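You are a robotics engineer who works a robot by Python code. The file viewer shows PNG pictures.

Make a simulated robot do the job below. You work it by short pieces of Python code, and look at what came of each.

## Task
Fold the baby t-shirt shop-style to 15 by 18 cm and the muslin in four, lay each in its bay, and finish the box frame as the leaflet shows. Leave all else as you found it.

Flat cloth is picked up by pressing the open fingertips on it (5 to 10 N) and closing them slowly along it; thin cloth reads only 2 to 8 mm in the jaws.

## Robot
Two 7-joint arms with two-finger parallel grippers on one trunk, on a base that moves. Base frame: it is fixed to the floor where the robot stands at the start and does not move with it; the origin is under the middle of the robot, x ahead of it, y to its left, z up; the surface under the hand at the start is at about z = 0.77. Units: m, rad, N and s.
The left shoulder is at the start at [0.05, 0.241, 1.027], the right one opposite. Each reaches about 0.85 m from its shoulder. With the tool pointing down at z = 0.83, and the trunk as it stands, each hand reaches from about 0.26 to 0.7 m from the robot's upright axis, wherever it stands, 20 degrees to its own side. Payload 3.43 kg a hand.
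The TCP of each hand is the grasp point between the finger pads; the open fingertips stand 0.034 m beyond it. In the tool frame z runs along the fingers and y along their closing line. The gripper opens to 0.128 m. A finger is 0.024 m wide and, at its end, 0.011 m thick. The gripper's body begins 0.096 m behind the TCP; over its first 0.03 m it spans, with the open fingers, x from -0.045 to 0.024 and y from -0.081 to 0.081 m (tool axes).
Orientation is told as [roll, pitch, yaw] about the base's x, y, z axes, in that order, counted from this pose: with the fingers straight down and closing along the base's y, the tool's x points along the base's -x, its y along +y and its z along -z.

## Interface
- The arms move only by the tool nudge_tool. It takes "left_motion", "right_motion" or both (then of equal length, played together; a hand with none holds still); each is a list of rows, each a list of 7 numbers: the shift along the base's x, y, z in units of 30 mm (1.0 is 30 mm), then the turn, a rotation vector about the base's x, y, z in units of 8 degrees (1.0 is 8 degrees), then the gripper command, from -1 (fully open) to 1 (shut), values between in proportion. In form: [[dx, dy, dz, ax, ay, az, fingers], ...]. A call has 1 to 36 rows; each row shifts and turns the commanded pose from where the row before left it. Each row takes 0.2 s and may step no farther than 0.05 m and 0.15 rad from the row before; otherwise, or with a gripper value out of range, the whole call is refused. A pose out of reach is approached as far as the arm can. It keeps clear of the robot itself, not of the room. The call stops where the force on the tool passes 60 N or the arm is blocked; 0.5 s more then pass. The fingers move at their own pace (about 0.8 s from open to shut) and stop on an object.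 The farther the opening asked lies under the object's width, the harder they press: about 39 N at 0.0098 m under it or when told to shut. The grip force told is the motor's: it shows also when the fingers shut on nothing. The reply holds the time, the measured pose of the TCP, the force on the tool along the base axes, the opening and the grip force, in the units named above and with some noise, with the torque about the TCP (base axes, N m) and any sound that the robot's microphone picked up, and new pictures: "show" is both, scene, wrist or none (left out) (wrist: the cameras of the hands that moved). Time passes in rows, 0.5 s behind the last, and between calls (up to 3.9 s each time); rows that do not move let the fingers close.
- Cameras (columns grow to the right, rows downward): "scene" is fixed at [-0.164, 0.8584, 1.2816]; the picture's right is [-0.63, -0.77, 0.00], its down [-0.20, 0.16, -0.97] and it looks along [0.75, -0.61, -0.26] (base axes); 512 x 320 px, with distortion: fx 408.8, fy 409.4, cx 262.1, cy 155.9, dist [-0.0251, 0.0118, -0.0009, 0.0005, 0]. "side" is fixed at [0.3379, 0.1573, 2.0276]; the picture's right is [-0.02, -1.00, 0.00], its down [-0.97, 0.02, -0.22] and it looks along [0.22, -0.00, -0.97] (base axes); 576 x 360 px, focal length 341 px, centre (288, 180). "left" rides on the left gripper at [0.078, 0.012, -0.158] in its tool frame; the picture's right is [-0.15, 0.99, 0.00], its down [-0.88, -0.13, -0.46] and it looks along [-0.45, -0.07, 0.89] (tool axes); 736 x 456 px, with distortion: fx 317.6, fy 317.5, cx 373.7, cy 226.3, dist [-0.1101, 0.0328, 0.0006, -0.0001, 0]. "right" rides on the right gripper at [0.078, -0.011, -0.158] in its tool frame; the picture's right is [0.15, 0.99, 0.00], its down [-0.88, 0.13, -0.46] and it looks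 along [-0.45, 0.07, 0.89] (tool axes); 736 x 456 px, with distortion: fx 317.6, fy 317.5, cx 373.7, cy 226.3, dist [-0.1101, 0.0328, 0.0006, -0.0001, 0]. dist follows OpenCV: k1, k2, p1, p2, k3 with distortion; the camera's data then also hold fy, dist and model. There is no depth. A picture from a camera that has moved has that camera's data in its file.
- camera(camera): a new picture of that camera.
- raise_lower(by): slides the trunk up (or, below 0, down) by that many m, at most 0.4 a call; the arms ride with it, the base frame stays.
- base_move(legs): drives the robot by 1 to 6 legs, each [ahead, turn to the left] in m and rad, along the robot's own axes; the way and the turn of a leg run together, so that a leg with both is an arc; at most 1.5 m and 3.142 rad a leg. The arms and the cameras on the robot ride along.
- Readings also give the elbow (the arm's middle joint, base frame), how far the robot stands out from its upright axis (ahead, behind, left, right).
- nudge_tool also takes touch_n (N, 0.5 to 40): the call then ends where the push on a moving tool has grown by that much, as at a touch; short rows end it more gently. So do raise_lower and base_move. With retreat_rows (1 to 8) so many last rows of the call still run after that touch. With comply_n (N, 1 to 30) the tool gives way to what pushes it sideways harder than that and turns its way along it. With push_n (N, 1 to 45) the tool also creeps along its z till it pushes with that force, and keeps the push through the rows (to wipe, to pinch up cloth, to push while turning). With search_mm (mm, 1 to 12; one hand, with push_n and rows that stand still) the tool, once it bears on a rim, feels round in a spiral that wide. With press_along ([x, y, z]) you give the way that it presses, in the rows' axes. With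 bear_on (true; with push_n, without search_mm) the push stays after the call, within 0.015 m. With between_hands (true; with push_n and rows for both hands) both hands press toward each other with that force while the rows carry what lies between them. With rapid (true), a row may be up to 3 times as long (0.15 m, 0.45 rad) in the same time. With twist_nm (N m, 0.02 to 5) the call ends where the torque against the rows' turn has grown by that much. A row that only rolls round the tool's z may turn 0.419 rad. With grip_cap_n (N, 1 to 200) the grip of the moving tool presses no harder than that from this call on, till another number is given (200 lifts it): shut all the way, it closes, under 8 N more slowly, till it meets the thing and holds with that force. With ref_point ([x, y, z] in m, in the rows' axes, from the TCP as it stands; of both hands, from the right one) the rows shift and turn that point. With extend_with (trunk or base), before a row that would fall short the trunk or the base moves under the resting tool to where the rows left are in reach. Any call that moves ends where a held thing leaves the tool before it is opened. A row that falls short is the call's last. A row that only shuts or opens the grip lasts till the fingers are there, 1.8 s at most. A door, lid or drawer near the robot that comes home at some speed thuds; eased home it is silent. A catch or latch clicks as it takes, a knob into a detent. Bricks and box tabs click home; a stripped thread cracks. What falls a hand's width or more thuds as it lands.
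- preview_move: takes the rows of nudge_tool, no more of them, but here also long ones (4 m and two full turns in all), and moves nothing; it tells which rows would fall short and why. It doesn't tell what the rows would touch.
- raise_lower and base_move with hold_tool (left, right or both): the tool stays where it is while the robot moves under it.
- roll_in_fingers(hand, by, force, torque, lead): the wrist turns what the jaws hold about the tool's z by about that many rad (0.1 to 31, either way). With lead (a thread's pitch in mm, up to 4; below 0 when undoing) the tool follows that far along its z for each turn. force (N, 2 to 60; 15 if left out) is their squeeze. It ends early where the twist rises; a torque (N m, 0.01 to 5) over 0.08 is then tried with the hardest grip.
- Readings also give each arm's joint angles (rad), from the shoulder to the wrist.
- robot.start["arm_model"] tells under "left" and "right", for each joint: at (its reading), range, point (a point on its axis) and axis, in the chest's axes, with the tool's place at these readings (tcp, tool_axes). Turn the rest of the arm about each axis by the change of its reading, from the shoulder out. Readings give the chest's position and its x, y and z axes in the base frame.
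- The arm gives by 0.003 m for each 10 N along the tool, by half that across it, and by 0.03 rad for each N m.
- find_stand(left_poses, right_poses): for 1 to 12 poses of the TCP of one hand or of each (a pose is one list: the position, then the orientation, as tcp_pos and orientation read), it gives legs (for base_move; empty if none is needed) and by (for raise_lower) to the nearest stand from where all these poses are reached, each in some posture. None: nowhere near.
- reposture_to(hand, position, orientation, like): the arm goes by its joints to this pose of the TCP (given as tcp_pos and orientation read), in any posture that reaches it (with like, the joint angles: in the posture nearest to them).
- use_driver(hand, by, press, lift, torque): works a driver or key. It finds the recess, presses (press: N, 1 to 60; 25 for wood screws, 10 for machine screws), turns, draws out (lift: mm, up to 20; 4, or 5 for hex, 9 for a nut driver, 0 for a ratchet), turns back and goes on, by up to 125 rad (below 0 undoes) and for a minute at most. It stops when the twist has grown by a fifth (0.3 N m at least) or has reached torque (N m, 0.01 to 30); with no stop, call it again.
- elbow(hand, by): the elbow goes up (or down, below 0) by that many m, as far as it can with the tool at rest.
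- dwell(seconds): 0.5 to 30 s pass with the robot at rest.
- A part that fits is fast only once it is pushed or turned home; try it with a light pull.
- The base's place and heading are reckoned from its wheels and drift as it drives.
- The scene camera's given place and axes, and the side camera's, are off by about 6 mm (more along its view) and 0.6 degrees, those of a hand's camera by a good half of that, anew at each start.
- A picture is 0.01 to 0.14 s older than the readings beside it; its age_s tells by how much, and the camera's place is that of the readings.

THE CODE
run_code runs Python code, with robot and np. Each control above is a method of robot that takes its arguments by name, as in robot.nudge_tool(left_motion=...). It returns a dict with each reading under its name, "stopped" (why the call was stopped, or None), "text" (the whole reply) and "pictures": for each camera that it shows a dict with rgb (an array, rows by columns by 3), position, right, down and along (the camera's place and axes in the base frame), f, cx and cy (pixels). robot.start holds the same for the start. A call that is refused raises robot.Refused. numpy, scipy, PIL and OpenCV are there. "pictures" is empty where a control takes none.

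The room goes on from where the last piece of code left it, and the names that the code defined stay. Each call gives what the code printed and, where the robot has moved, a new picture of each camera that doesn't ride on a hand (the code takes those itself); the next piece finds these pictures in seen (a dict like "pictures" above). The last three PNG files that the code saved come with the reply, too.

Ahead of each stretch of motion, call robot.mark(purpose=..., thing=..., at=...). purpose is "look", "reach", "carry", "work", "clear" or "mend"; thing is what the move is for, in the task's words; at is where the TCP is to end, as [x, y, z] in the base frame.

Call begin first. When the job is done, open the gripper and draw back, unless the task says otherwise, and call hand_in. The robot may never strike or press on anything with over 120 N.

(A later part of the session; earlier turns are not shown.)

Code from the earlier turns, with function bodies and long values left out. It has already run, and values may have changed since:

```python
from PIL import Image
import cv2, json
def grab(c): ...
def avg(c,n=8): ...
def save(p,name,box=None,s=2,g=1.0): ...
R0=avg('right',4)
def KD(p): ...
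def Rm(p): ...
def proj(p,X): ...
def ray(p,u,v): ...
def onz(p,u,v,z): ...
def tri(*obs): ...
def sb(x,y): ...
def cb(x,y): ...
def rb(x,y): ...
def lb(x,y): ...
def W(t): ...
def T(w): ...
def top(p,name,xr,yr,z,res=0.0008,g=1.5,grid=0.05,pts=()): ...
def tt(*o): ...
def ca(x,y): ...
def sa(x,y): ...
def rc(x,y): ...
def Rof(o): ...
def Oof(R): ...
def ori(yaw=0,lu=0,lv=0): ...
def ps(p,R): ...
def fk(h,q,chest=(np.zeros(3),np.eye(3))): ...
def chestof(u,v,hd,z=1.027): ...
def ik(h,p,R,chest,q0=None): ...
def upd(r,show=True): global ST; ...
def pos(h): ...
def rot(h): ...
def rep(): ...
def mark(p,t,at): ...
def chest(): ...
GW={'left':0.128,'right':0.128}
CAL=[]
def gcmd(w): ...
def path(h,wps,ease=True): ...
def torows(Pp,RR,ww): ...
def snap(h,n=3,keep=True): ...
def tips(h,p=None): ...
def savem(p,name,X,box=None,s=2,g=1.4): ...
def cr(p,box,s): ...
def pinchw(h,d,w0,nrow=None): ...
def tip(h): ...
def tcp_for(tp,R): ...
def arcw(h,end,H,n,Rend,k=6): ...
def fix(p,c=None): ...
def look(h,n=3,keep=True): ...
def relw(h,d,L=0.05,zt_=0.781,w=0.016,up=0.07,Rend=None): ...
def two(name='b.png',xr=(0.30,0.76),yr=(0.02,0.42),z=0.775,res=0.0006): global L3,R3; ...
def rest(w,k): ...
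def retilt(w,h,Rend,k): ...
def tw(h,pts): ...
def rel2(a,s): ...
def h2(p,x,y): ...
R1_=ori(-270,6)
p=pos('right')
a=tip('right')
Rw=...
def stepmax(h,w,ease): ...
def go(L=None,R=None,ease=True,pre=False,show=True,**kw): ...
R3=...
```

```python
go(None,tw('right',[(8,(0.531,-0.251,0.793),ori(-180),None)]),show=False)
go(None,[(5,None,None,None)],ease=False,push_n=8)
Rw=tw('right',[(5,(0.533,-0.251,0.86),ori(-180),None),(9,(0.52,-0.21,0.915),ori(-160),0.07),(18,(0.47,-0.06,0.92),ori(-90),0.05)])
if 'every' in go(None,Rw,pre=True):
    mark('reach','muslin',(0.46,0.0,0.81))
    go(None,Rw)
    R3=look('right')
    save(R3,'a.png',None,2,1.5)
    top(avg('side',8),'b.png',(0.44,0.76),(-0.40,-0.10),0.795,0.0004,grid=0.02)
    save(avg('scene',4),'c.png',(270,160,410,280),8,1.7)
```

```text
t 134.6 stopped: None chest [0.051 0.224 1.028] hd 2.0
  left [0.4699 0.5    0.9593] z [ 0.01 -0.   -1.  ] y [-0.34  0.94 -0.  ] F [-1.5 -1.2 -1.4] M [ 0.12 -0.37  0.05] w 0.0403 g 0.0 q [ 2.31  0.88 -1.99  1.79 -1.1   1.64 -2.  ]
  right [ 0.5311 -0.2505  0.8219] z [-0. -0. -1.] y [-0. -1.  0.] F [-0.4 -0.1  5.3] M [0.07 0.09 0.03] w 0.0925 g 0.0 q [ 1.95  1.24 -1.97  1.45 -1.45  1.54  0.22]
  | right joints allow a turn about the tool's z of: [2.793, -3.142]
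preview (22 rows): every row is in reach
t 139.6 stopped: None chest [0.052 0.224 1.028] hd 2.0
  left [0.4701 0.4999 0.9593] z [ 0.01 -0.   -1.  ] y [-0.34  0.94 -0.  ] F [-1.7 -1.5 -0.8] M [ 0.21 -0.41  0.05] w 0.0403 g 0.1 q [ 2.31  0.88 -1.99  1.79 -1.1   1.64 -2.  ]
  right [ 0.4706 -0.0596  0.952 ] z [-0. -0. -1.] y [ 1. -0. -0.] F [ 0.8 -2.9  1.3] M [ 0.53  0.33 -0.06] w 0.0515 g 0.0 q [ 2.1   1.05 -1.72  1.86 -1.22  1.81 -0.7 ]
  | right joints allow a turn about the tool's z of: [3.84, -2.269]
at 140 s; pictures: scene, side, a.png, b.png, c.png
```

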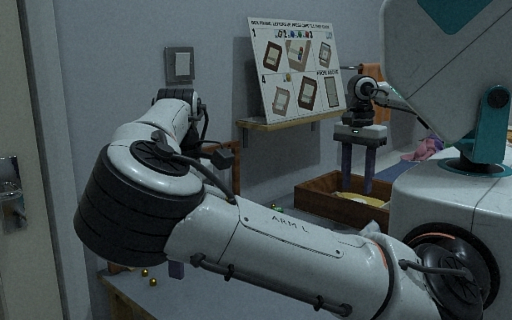

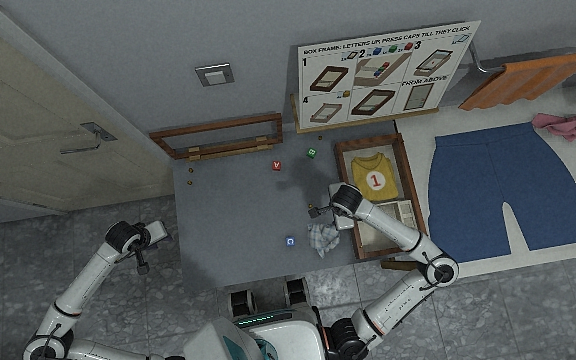

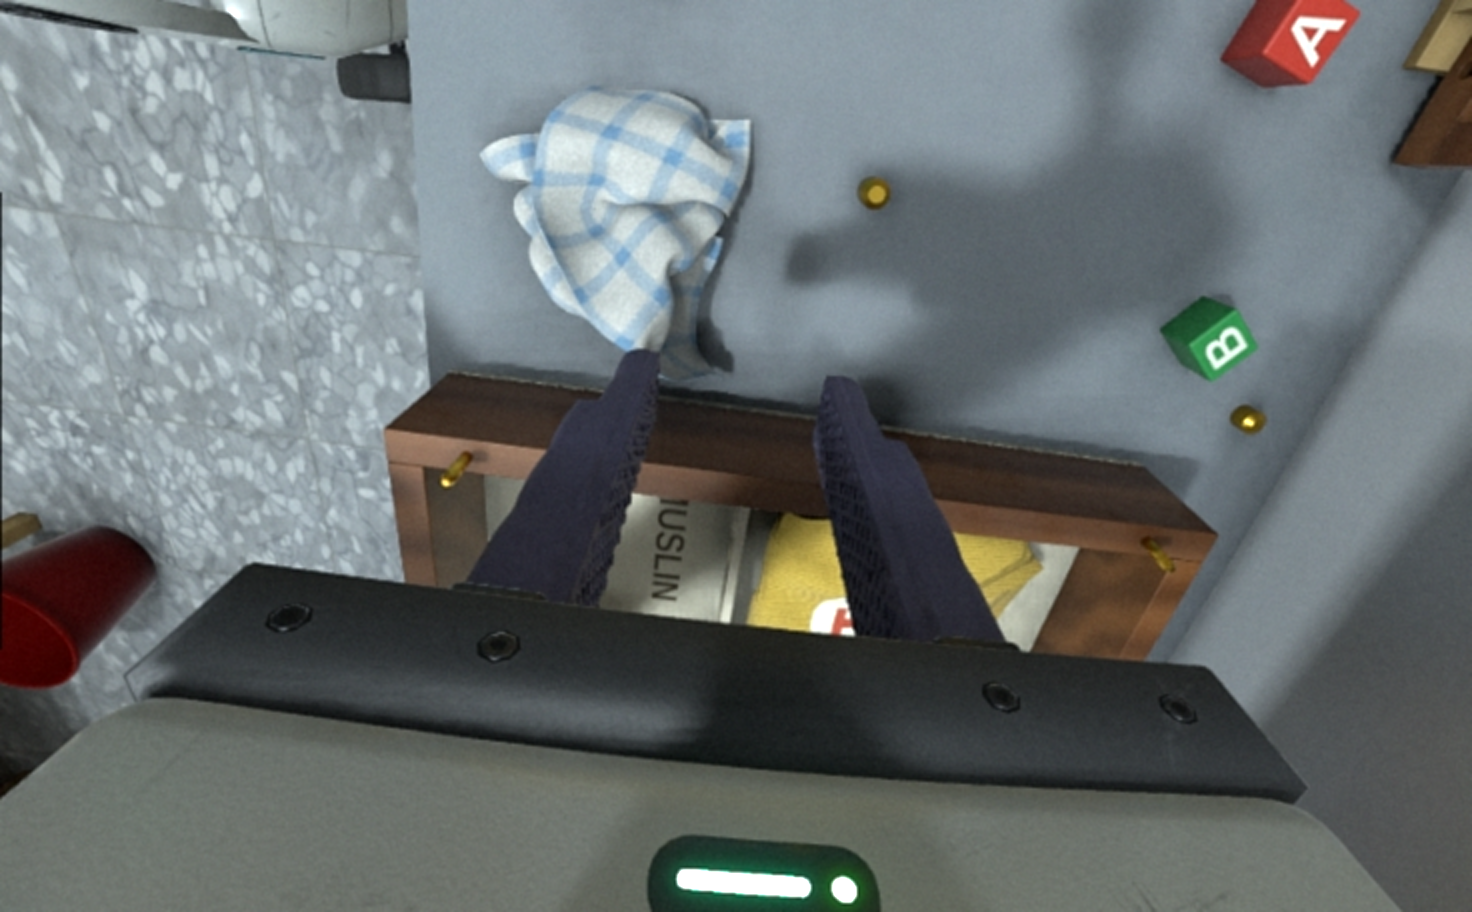

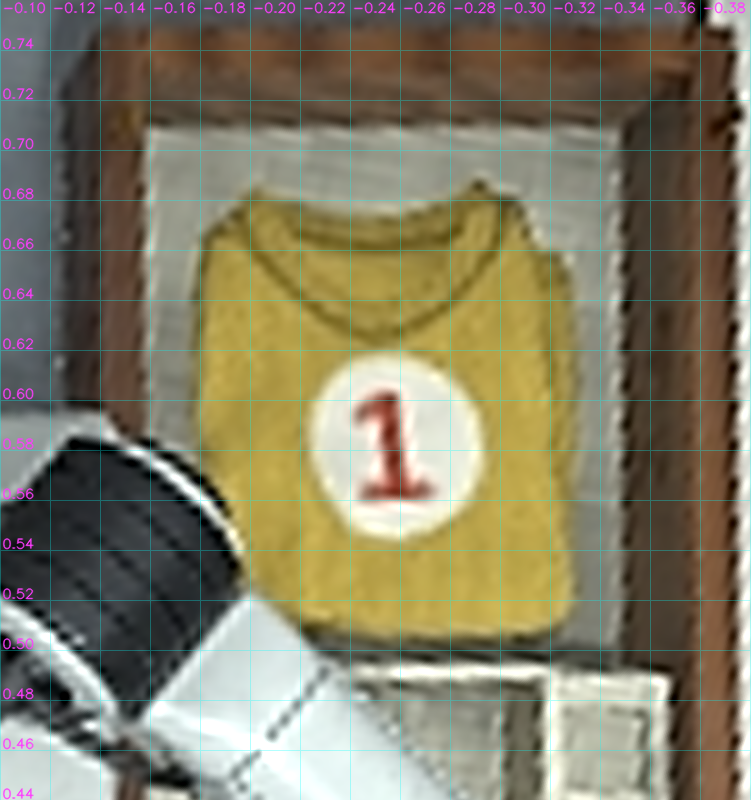

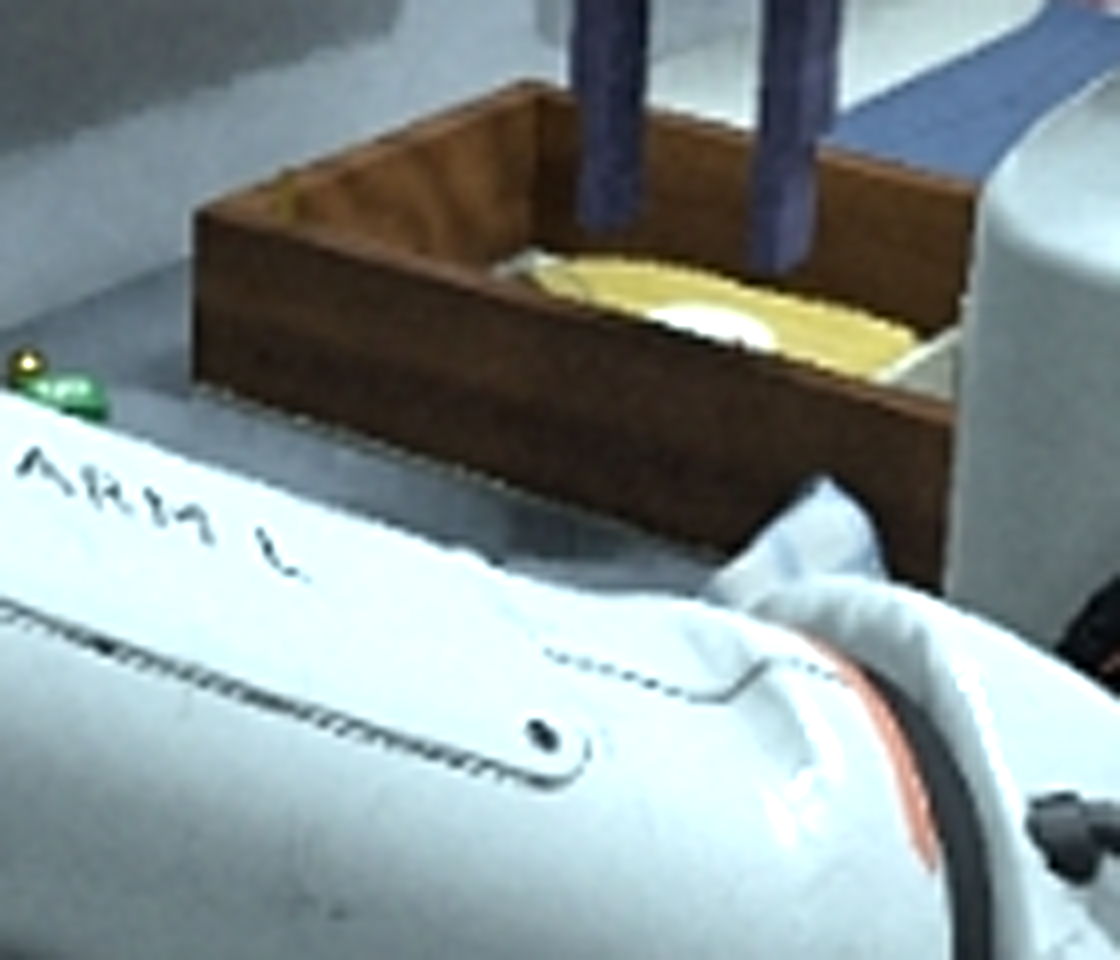

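```python
M1=look('right',6)
RS=[p for p in CAL if p['hand']=='right']; LS=[p for p in CAL if p['hand']=='left']
def crop(p,c,half,s=None,g=1.5,size=700):
    u=proj(p,W(c)); d=np.linalg.norm(W(c)-p['position']); h=int(half/d*p['f']*1.15)
    x0,y0=int(u[0])-h,int(u[1])-h
    a=cv2.copyMakeBorder(p['rgb'].astype(np.float32),400,400,400,400,cv2.BORDER_CONSTANT)[y0+400:y0+400+2*h,x0+400:x0+400+2*h]
    a=np.clip(cv2.resize(a,(size,size),interpolation=cv2.INTER_CUBIC)*g,0,255).astype(np.uint8)
    k=size/(2*h)
    return a,(lambda x,y:(p,x0+(x+.5)/k-.5,y0+(y+.5)/k-.5))
c=(0.41,-0.04,0.79)
vis=[(i,T(p['position']).round(2).tolist()) for i,p in enumerate(RS) if 20<proj(fix(p),W(c))[0]<716 and 20<proj(fix(p),W(c))[1]<300]; print(vis)
visl=[(i,T(p['position']).round(2).tolist()) for i,p in enumerate(LS) if 20<proj(fix(p),W(c))[0]<716 and 20<proj(fix(p),W(c))[1]<330]; print(visl)
a1,f1=crop(M1,c,0.085); a2,f2=crop(fix(RS[15]),c,0.085); a3,f3=crop(fix(RS[-3]),c,0.085); a4,f4=crop(R0,c,0.085)
Image.fromarray(np.vstack([np.hstack([a1,a2]),np.hstack([a3,a4])])).save('a.png')
```

```text
[(0, [0.28, 0.22, 1.23]), (3, [0.28, 0.25, 1.04]), (4, [0.28, 0.25, 1.04]), (15, [0.58, -0.33, 1.25]), (20, [0.62, -0.24, 1.06]), (21, [0.46, 0.02, 1.11]), (22, [0.46, 0.02, 1.11])]
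[(6, [0.28, 0.17, 0.99]), (7, [0.28, 0.34, 0.94]), (8, [0.28, 0.27, 1.06])]
at 140 s; pictures: a.png
```

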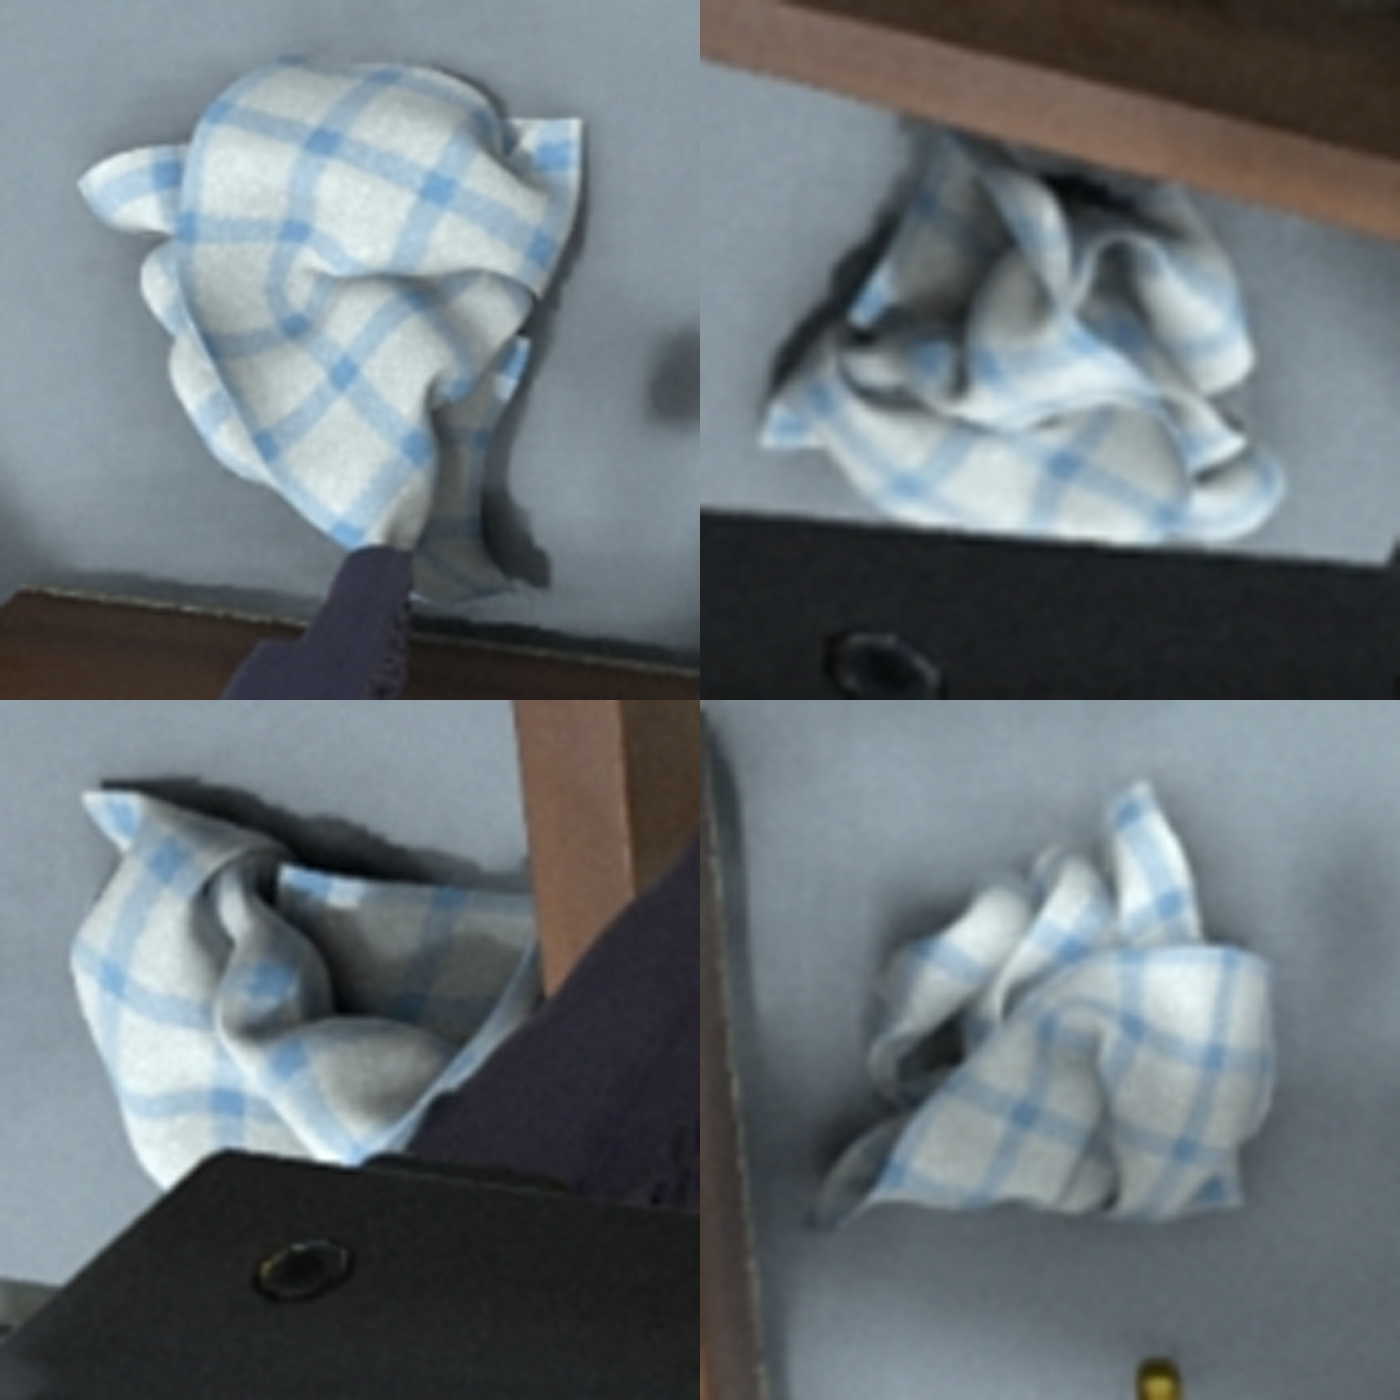

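```python
print('P1',tt(f1(581,119),f3(82,93)),tt(f1(581,119),f3(82,93),f2(62,443)))
print('P4',tt(f1(528,339),f3(279,166)))
print('P5',tt(f1(520,588),f2(205,120)))
print('P2',tt(f1(79,186),f2(583,480)))
top(M1,'a.png',(0.32,0.56),(-0.14,0.12),0.774,0.00025,grid=0.02)
```

```text
P1 (array([0.4623, 0.0257, 0.7762]), [0.0008, 0.0008]) (array([0.4627, 0.0253, 0.7739]), [0.0011, 0.0023, 0.0027])
P4 (array([ 0.4566, -0.0292,  0.7878]), [0.0011, 0.0011])
P5 (array([ 0.4644, -0.0961,  0.7946]), [0.0021, 0.0021])
P2 (array([ 0.3315, -0.0078,  0.7687]), [0.0021, 0.0021])
at 140 s; pictures: a.png
```

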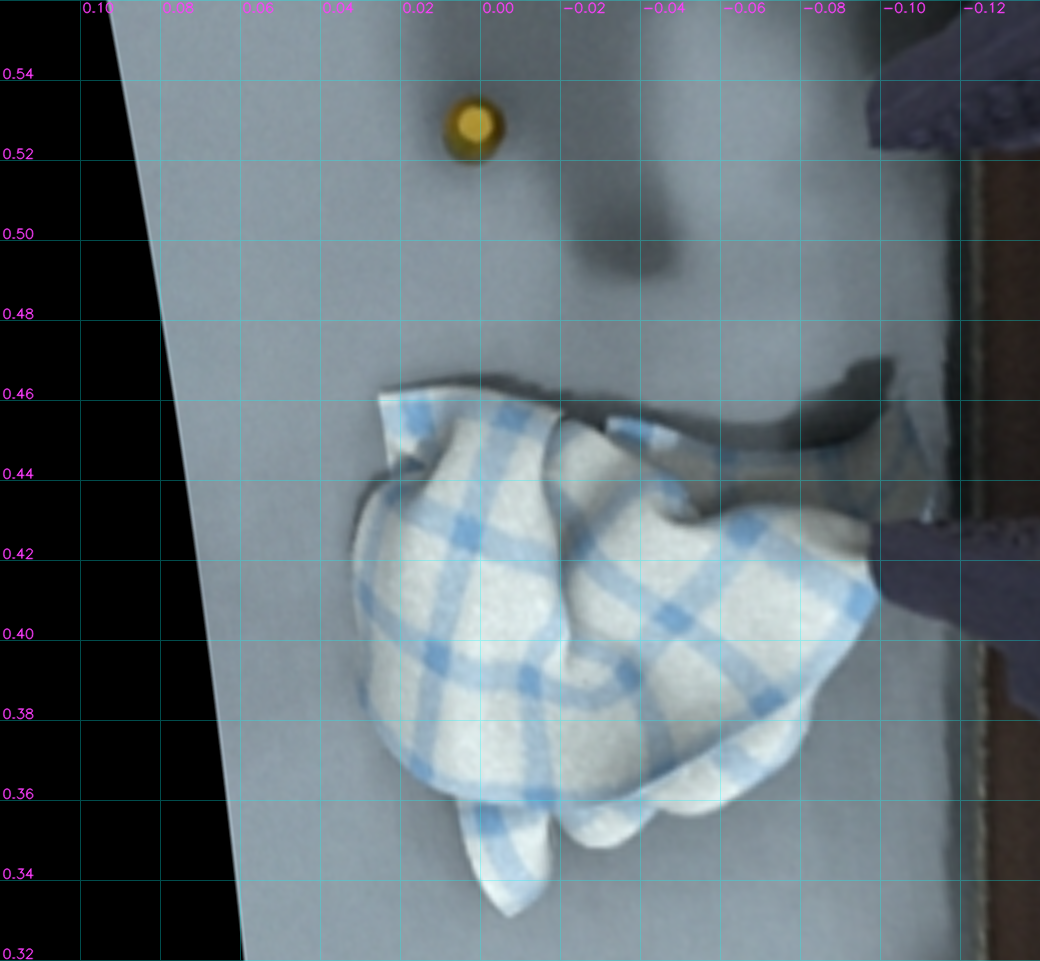

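```python
Rw=tw('right',[(7,(0.451,0.011,0.835),ori(-45),0.021),(12,(0.450,0.0128,0.775),ori(-45),None)])
if 'every' in go(None,Rw,pre=True):
    mark('reach','muslin, corner',(0.45,0.013,0.805))
    go(None,Rw,show=False)
    go(None,[(4,None,None,None)],ease=False,push_n=6)
    R3=look('right',keep=False); save(R3,'a.png',(200,40,560,300),3,1.5)
    mark('work','muslin, pinch the corner',(0.445,0.008,0.805))
    go(None,pinchw('right',(-.707,-.707,0),0.021,3),ease=False,push_n=6)
    R3=look('right',keep=False); save(R3,'b.png',(200,40,560,300),3,1.5)
```

```text
preview (13 rows): every row is in reach
t 143.6 stopped: None chest [0.051 0.224 1.027] hd 2.0
  left [0.4698 0.4999 0.9594] z [ 0.01 -0.   -1.  ] y [-0.34  0.94 -0.  ] F [-0.8 -2.2 -2.2] M [ 0.38 -0.26  0.14] w 0.0403 g 0.0 q [ 2.31  0.88 -1.99  1.79 -1.1   1.64 -2.  ]
  right [0.4491 0.0124 0.8078] z [-0.  0. -1.] y [ 0.71  0.71 -0.  ] F [0.2 0.7 4.9] M [-0.3   0.24  0.03] w 0.0216 g 0.2 q [ 1.83  0.96 -1.82  2.09 -1.46  1.47 -1.21]
  | right joints allow a turn about the tool's z of: [4.189, -1.745]
t 145.2 stopped: None chest [0.051 0.224 1.027] hd 2.0
  left [0.4698 0.5001 0.9594] z [ 0.01 -0.   -1.  ] y [-0.34  0.94 -0.  ] F [-0.8 -2.1 -2.2] M [ 0.38 -0.24  0.14] w 0.0403 g 0.0 q [ 2.31  0.88 -1.99  1.79 -1.1   1.64 -2.  ]
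  right [0.445  0.0075 0.8069] z [ 0.  0. -1.] y [0.71 0.7  0.  ] F [0.9 2.3 6.7] M [-0.24  0.26 -0.06] w 0.0018 g 38.4 q [ 1.83  0.99 -1.82  2.11 -1.46  1.47 -1.22]
  | right joints allow a turn about the tool's z of: [4.189, -1.745]
at 145 s; pictures: scene, side, a.png, b.png
```

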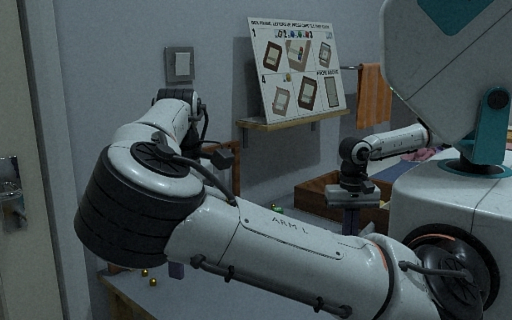

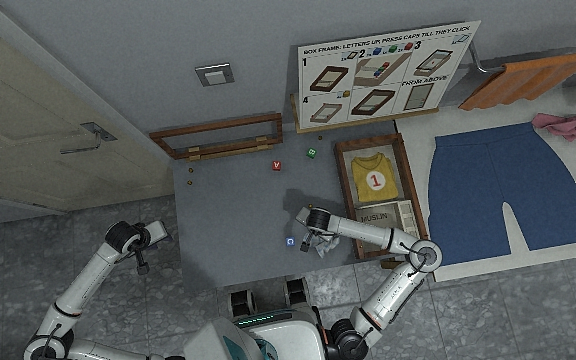

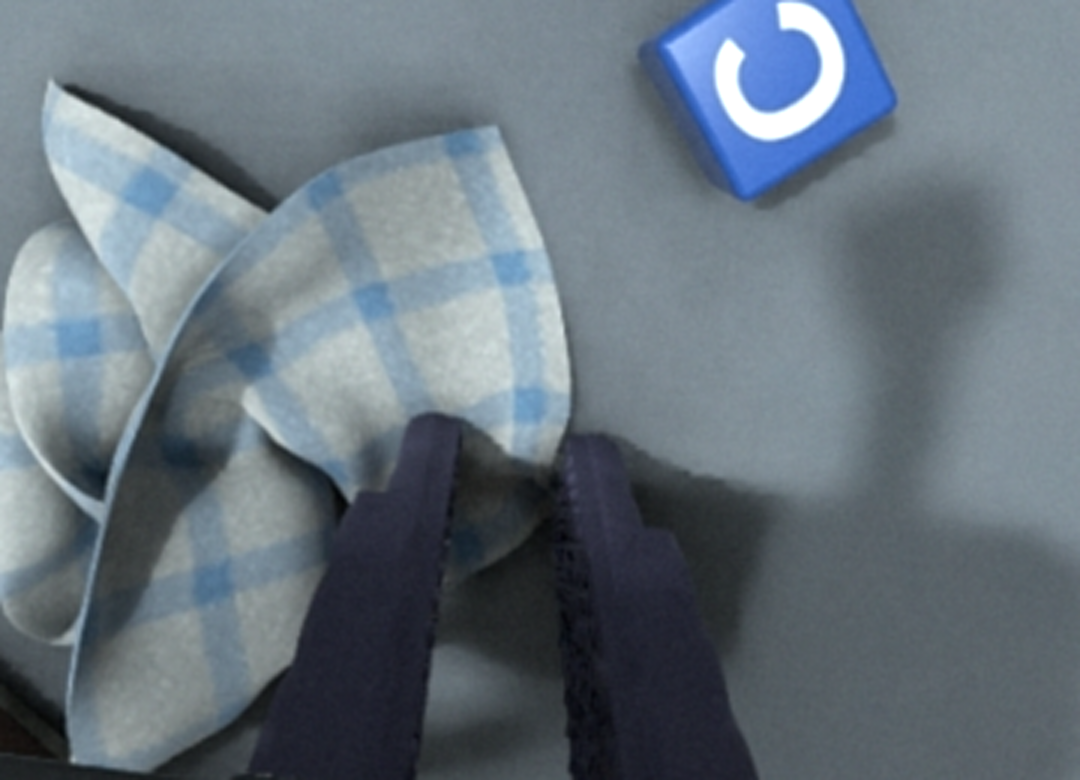

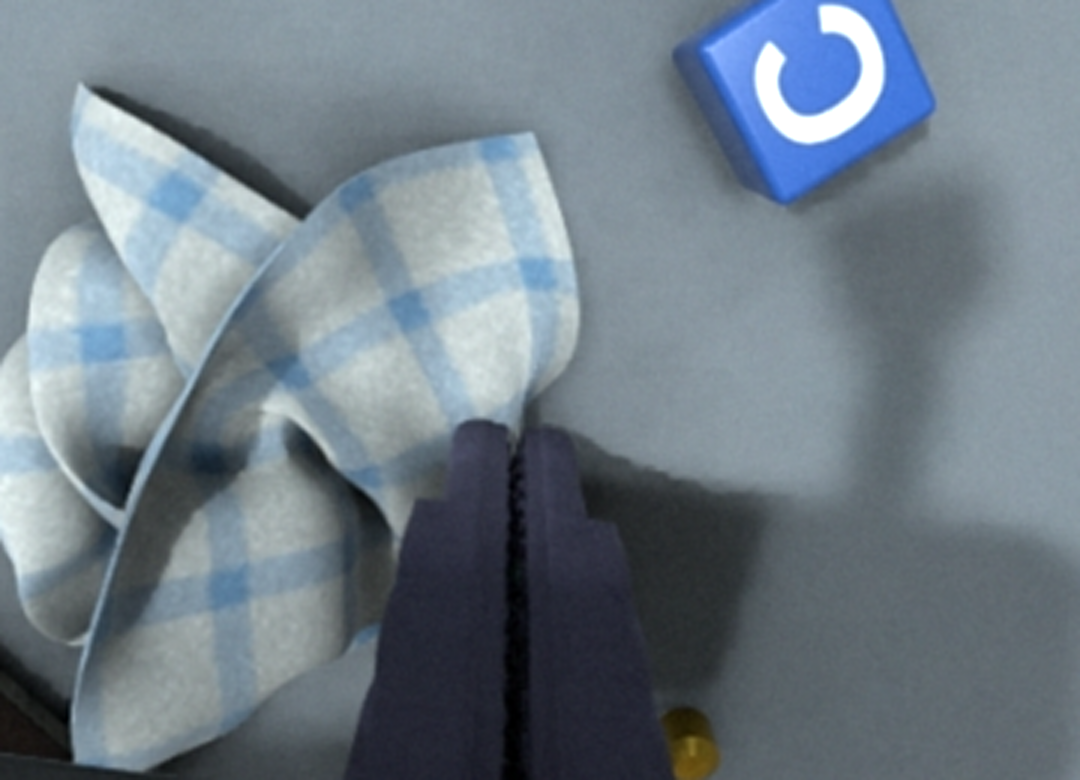

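```python
Rw=tw('right',[(6,(0.435,-0.005,0.87),ori(-45),None),(13,(0.44,0.0,1.00),ori(-55),None),(19,(0.47,0.09,1.06),ori(-75),None),(24,(0.49,0.17,1.06),ori(-90),None)])
if 'every' in go(None,Rw,pre=True):
    mark('work','muslin, lift it to hang open',Rw[-1][1])
    go(None,Rw)
    R3=look('right'); L3=look('left')
    save(R3,'a.png',None,2,1.5)
    save(L3,'b.png',None,2,1.5)
    save(avg('scene',4),'c.png',(180,80,400,300),5,1.7)
```

```text
preview (24 rows): every row is in reach
t 150.5 stopped: None chest [0.052 0.224 1.026] hd 2.0
  left [0.4701 0.4997 0.9595] z [ 0.01 -0.   -1.  ] y [-0.34  0.94 -0.  ] F [-1.   0.6 -0.1] M [-0.17 -0.25 -0.01] w 0.0403 g 0.0 q [ 2.31  0.88 -1.99  1.79 -1.1   1.64 -2.  ]
  right [0.4888 0.1689 1.0916] z [-0. -0. -1.] y [ 1.  0. -0.] F [ 0.3 -2.2  2. ] M [0.47 0.15 0.13] w 0.0018 g 39.4 q [ 2.38  0.26 -1.8   1.25 -0.83  1.82 -0.55]
  | right joints allow a turn about the tool's z of: [3.84, -2.618]
at 153 s; pictures: scene, side, a.png, b.png, c.png
```

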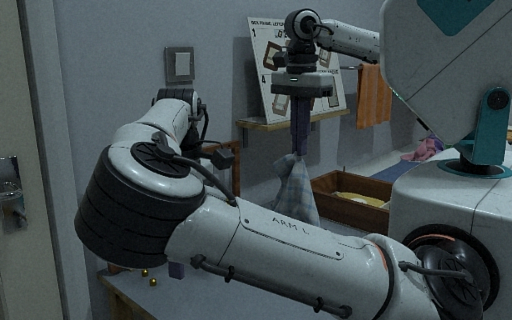

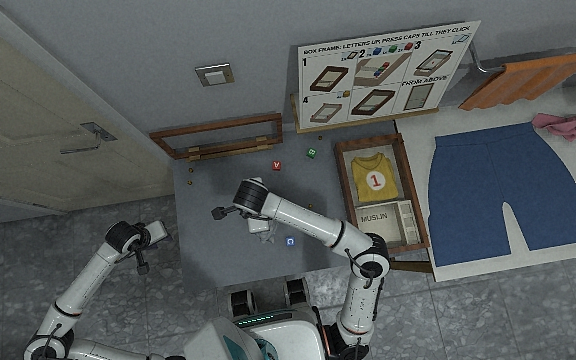

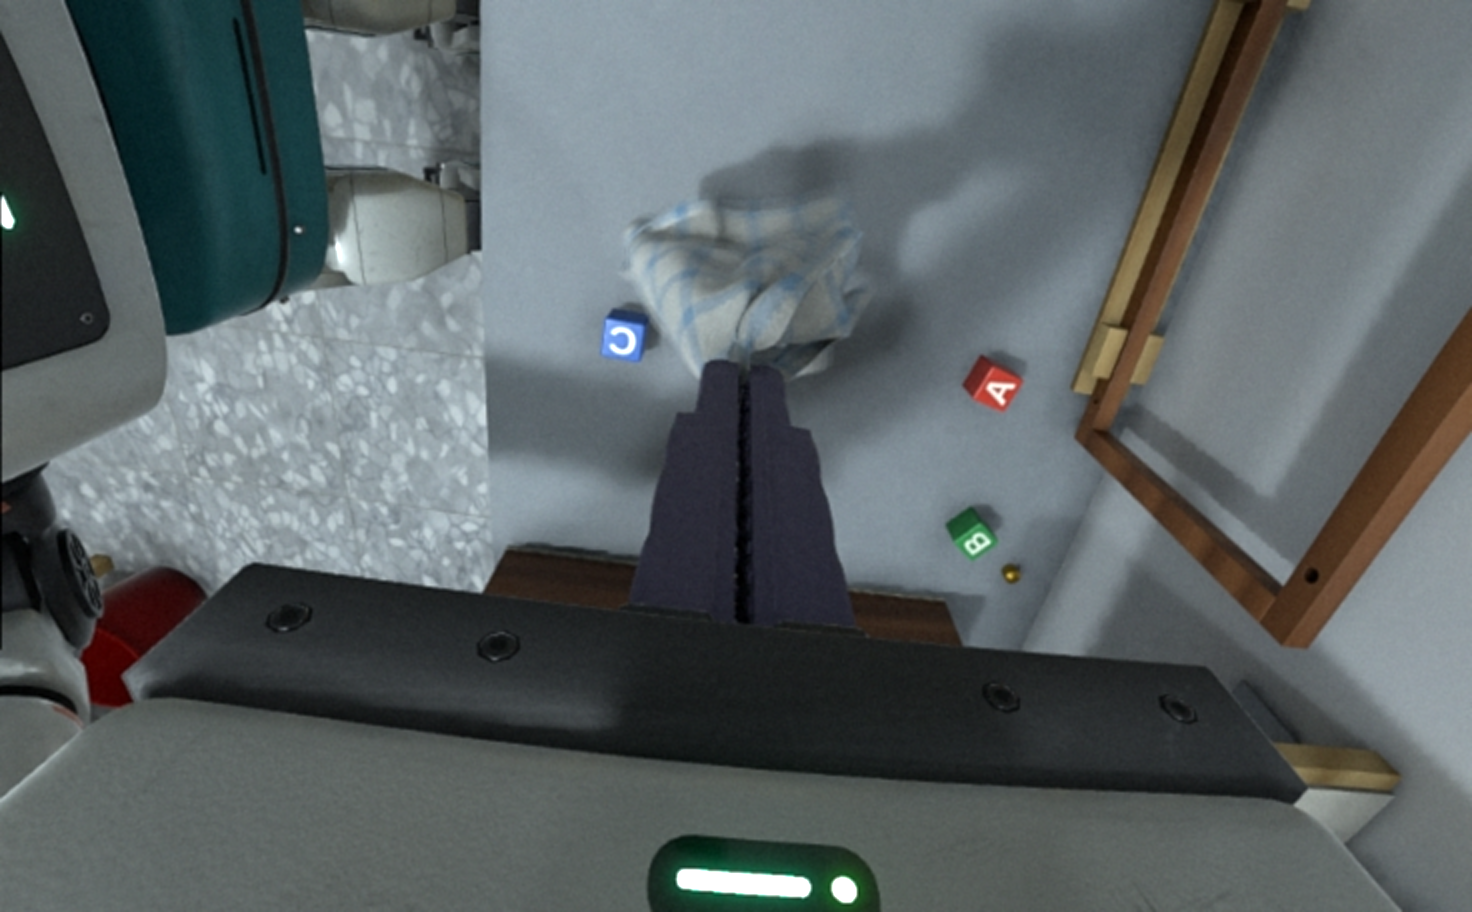

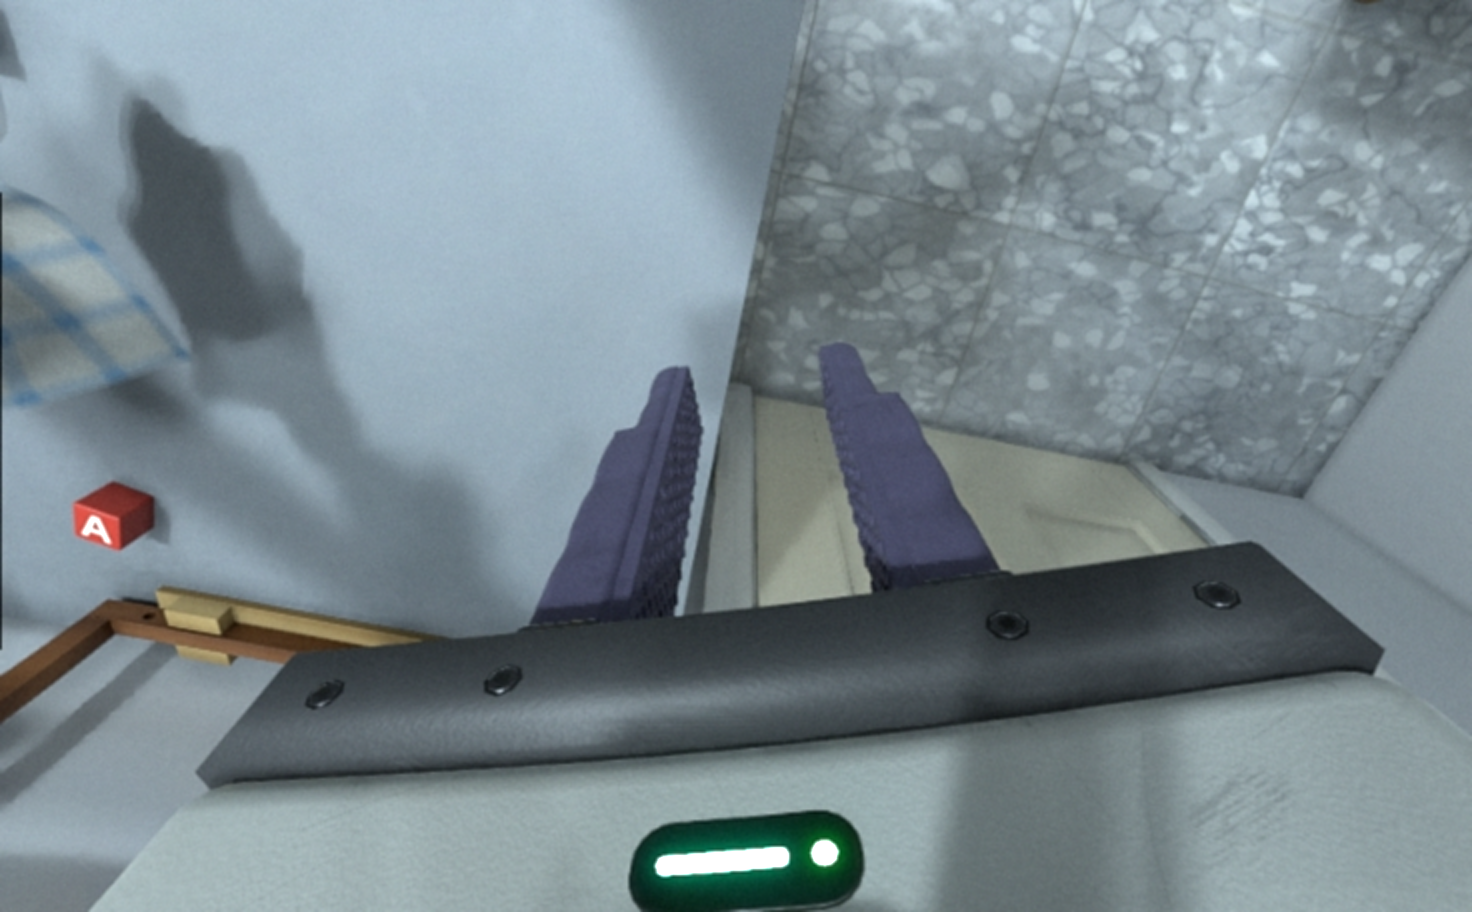

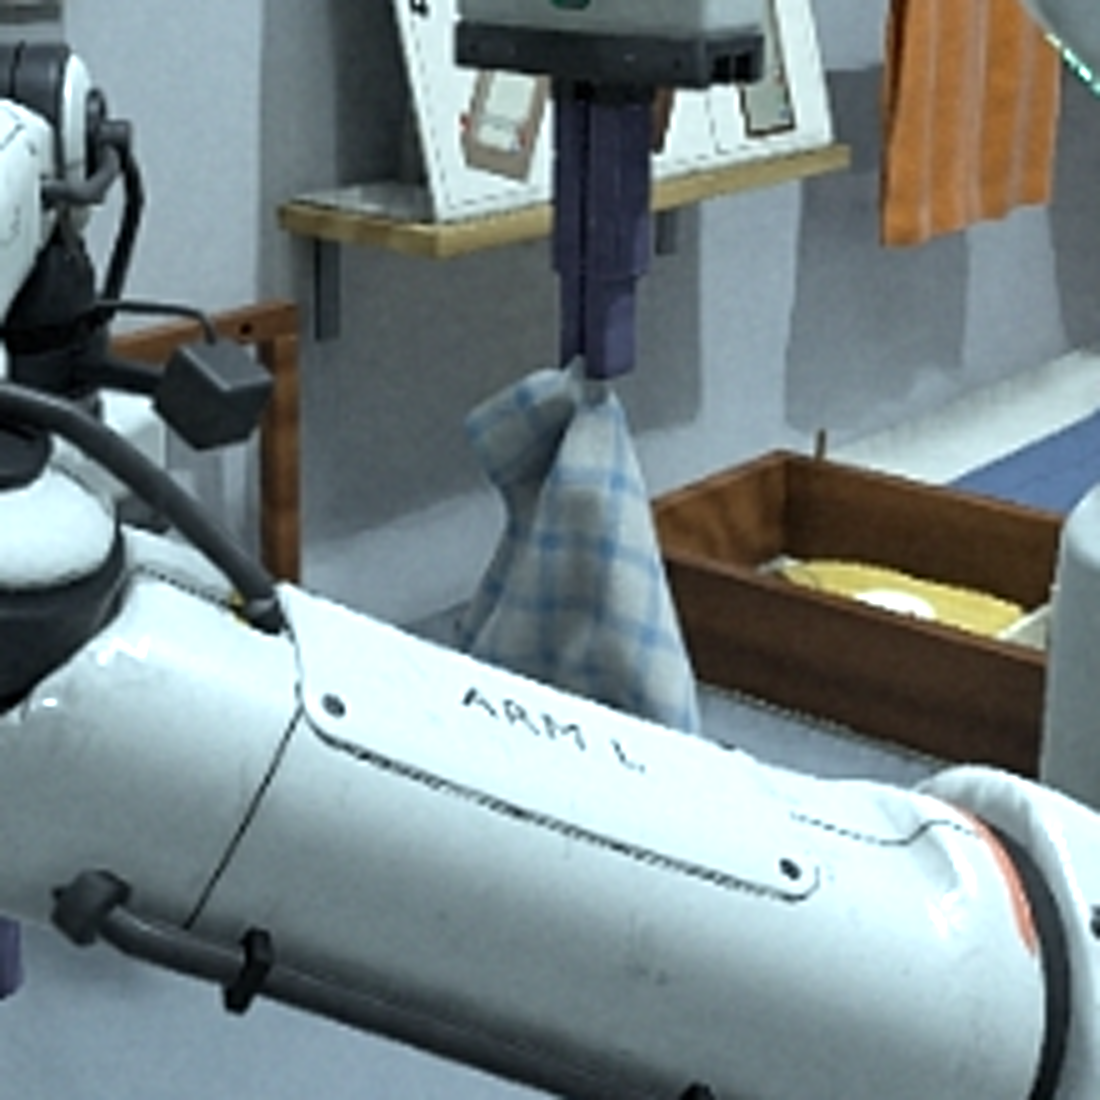

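```python
Lw=[(9,(0.475,0.45,0.955),ori(60,0,-42),None),(18,(0.48,0.37,0.95),ori(90,0,-82),0.04)]
if 'every' in go(Lw,None,pre=True):
    mark('reach','muslin, second corner',(0.48,0.2,0.9))
    go(Lw,None)
    upd(robot.dwell(seconds=1.5),False)
    R3=look('right',1); L3=look('left',1)
    save(R3,'a.png',(240,40,520,260),5,1.6)
    save(L3,'b.png',None,2,1.6)
    SC=avg('scene',2); save(SC,'c.png',(220,120,380,300),6,1.8)
```

```text
preview (18 rows): every row is in reach
t 156.6 stopped: None chest [0.052 0.224 1.027] hd 2.0
  left [0.4804 0.3698 0.9502] z [-0.01 -0.99 -0.14] y [-1.    0.01 -0.  ] F [-3.2  0.3  0.7] M [-0.07 -0.14  0.52] w 0.0403 g 0.0 q [ 1.73  1.15 -1.91  1.78 -0.01  0.98 -1.72]
  right [0.4888 0.1692 1.0915] z [ 0. -0. -1.] y [1.   0.01 0.  ] F [ 0.8 -2.1  1.8] M [0.46 0.19 0.02] w 0.0018 g 39.2 q [ 2.37  0.26 -1.8   1.26 -0.83  1.81 -0.55]
  | left joints allow a turn about the tool's z of: [1.396, -5.061]
at 158 s; pictures: scene, side, a.png, b.png, c.png
```

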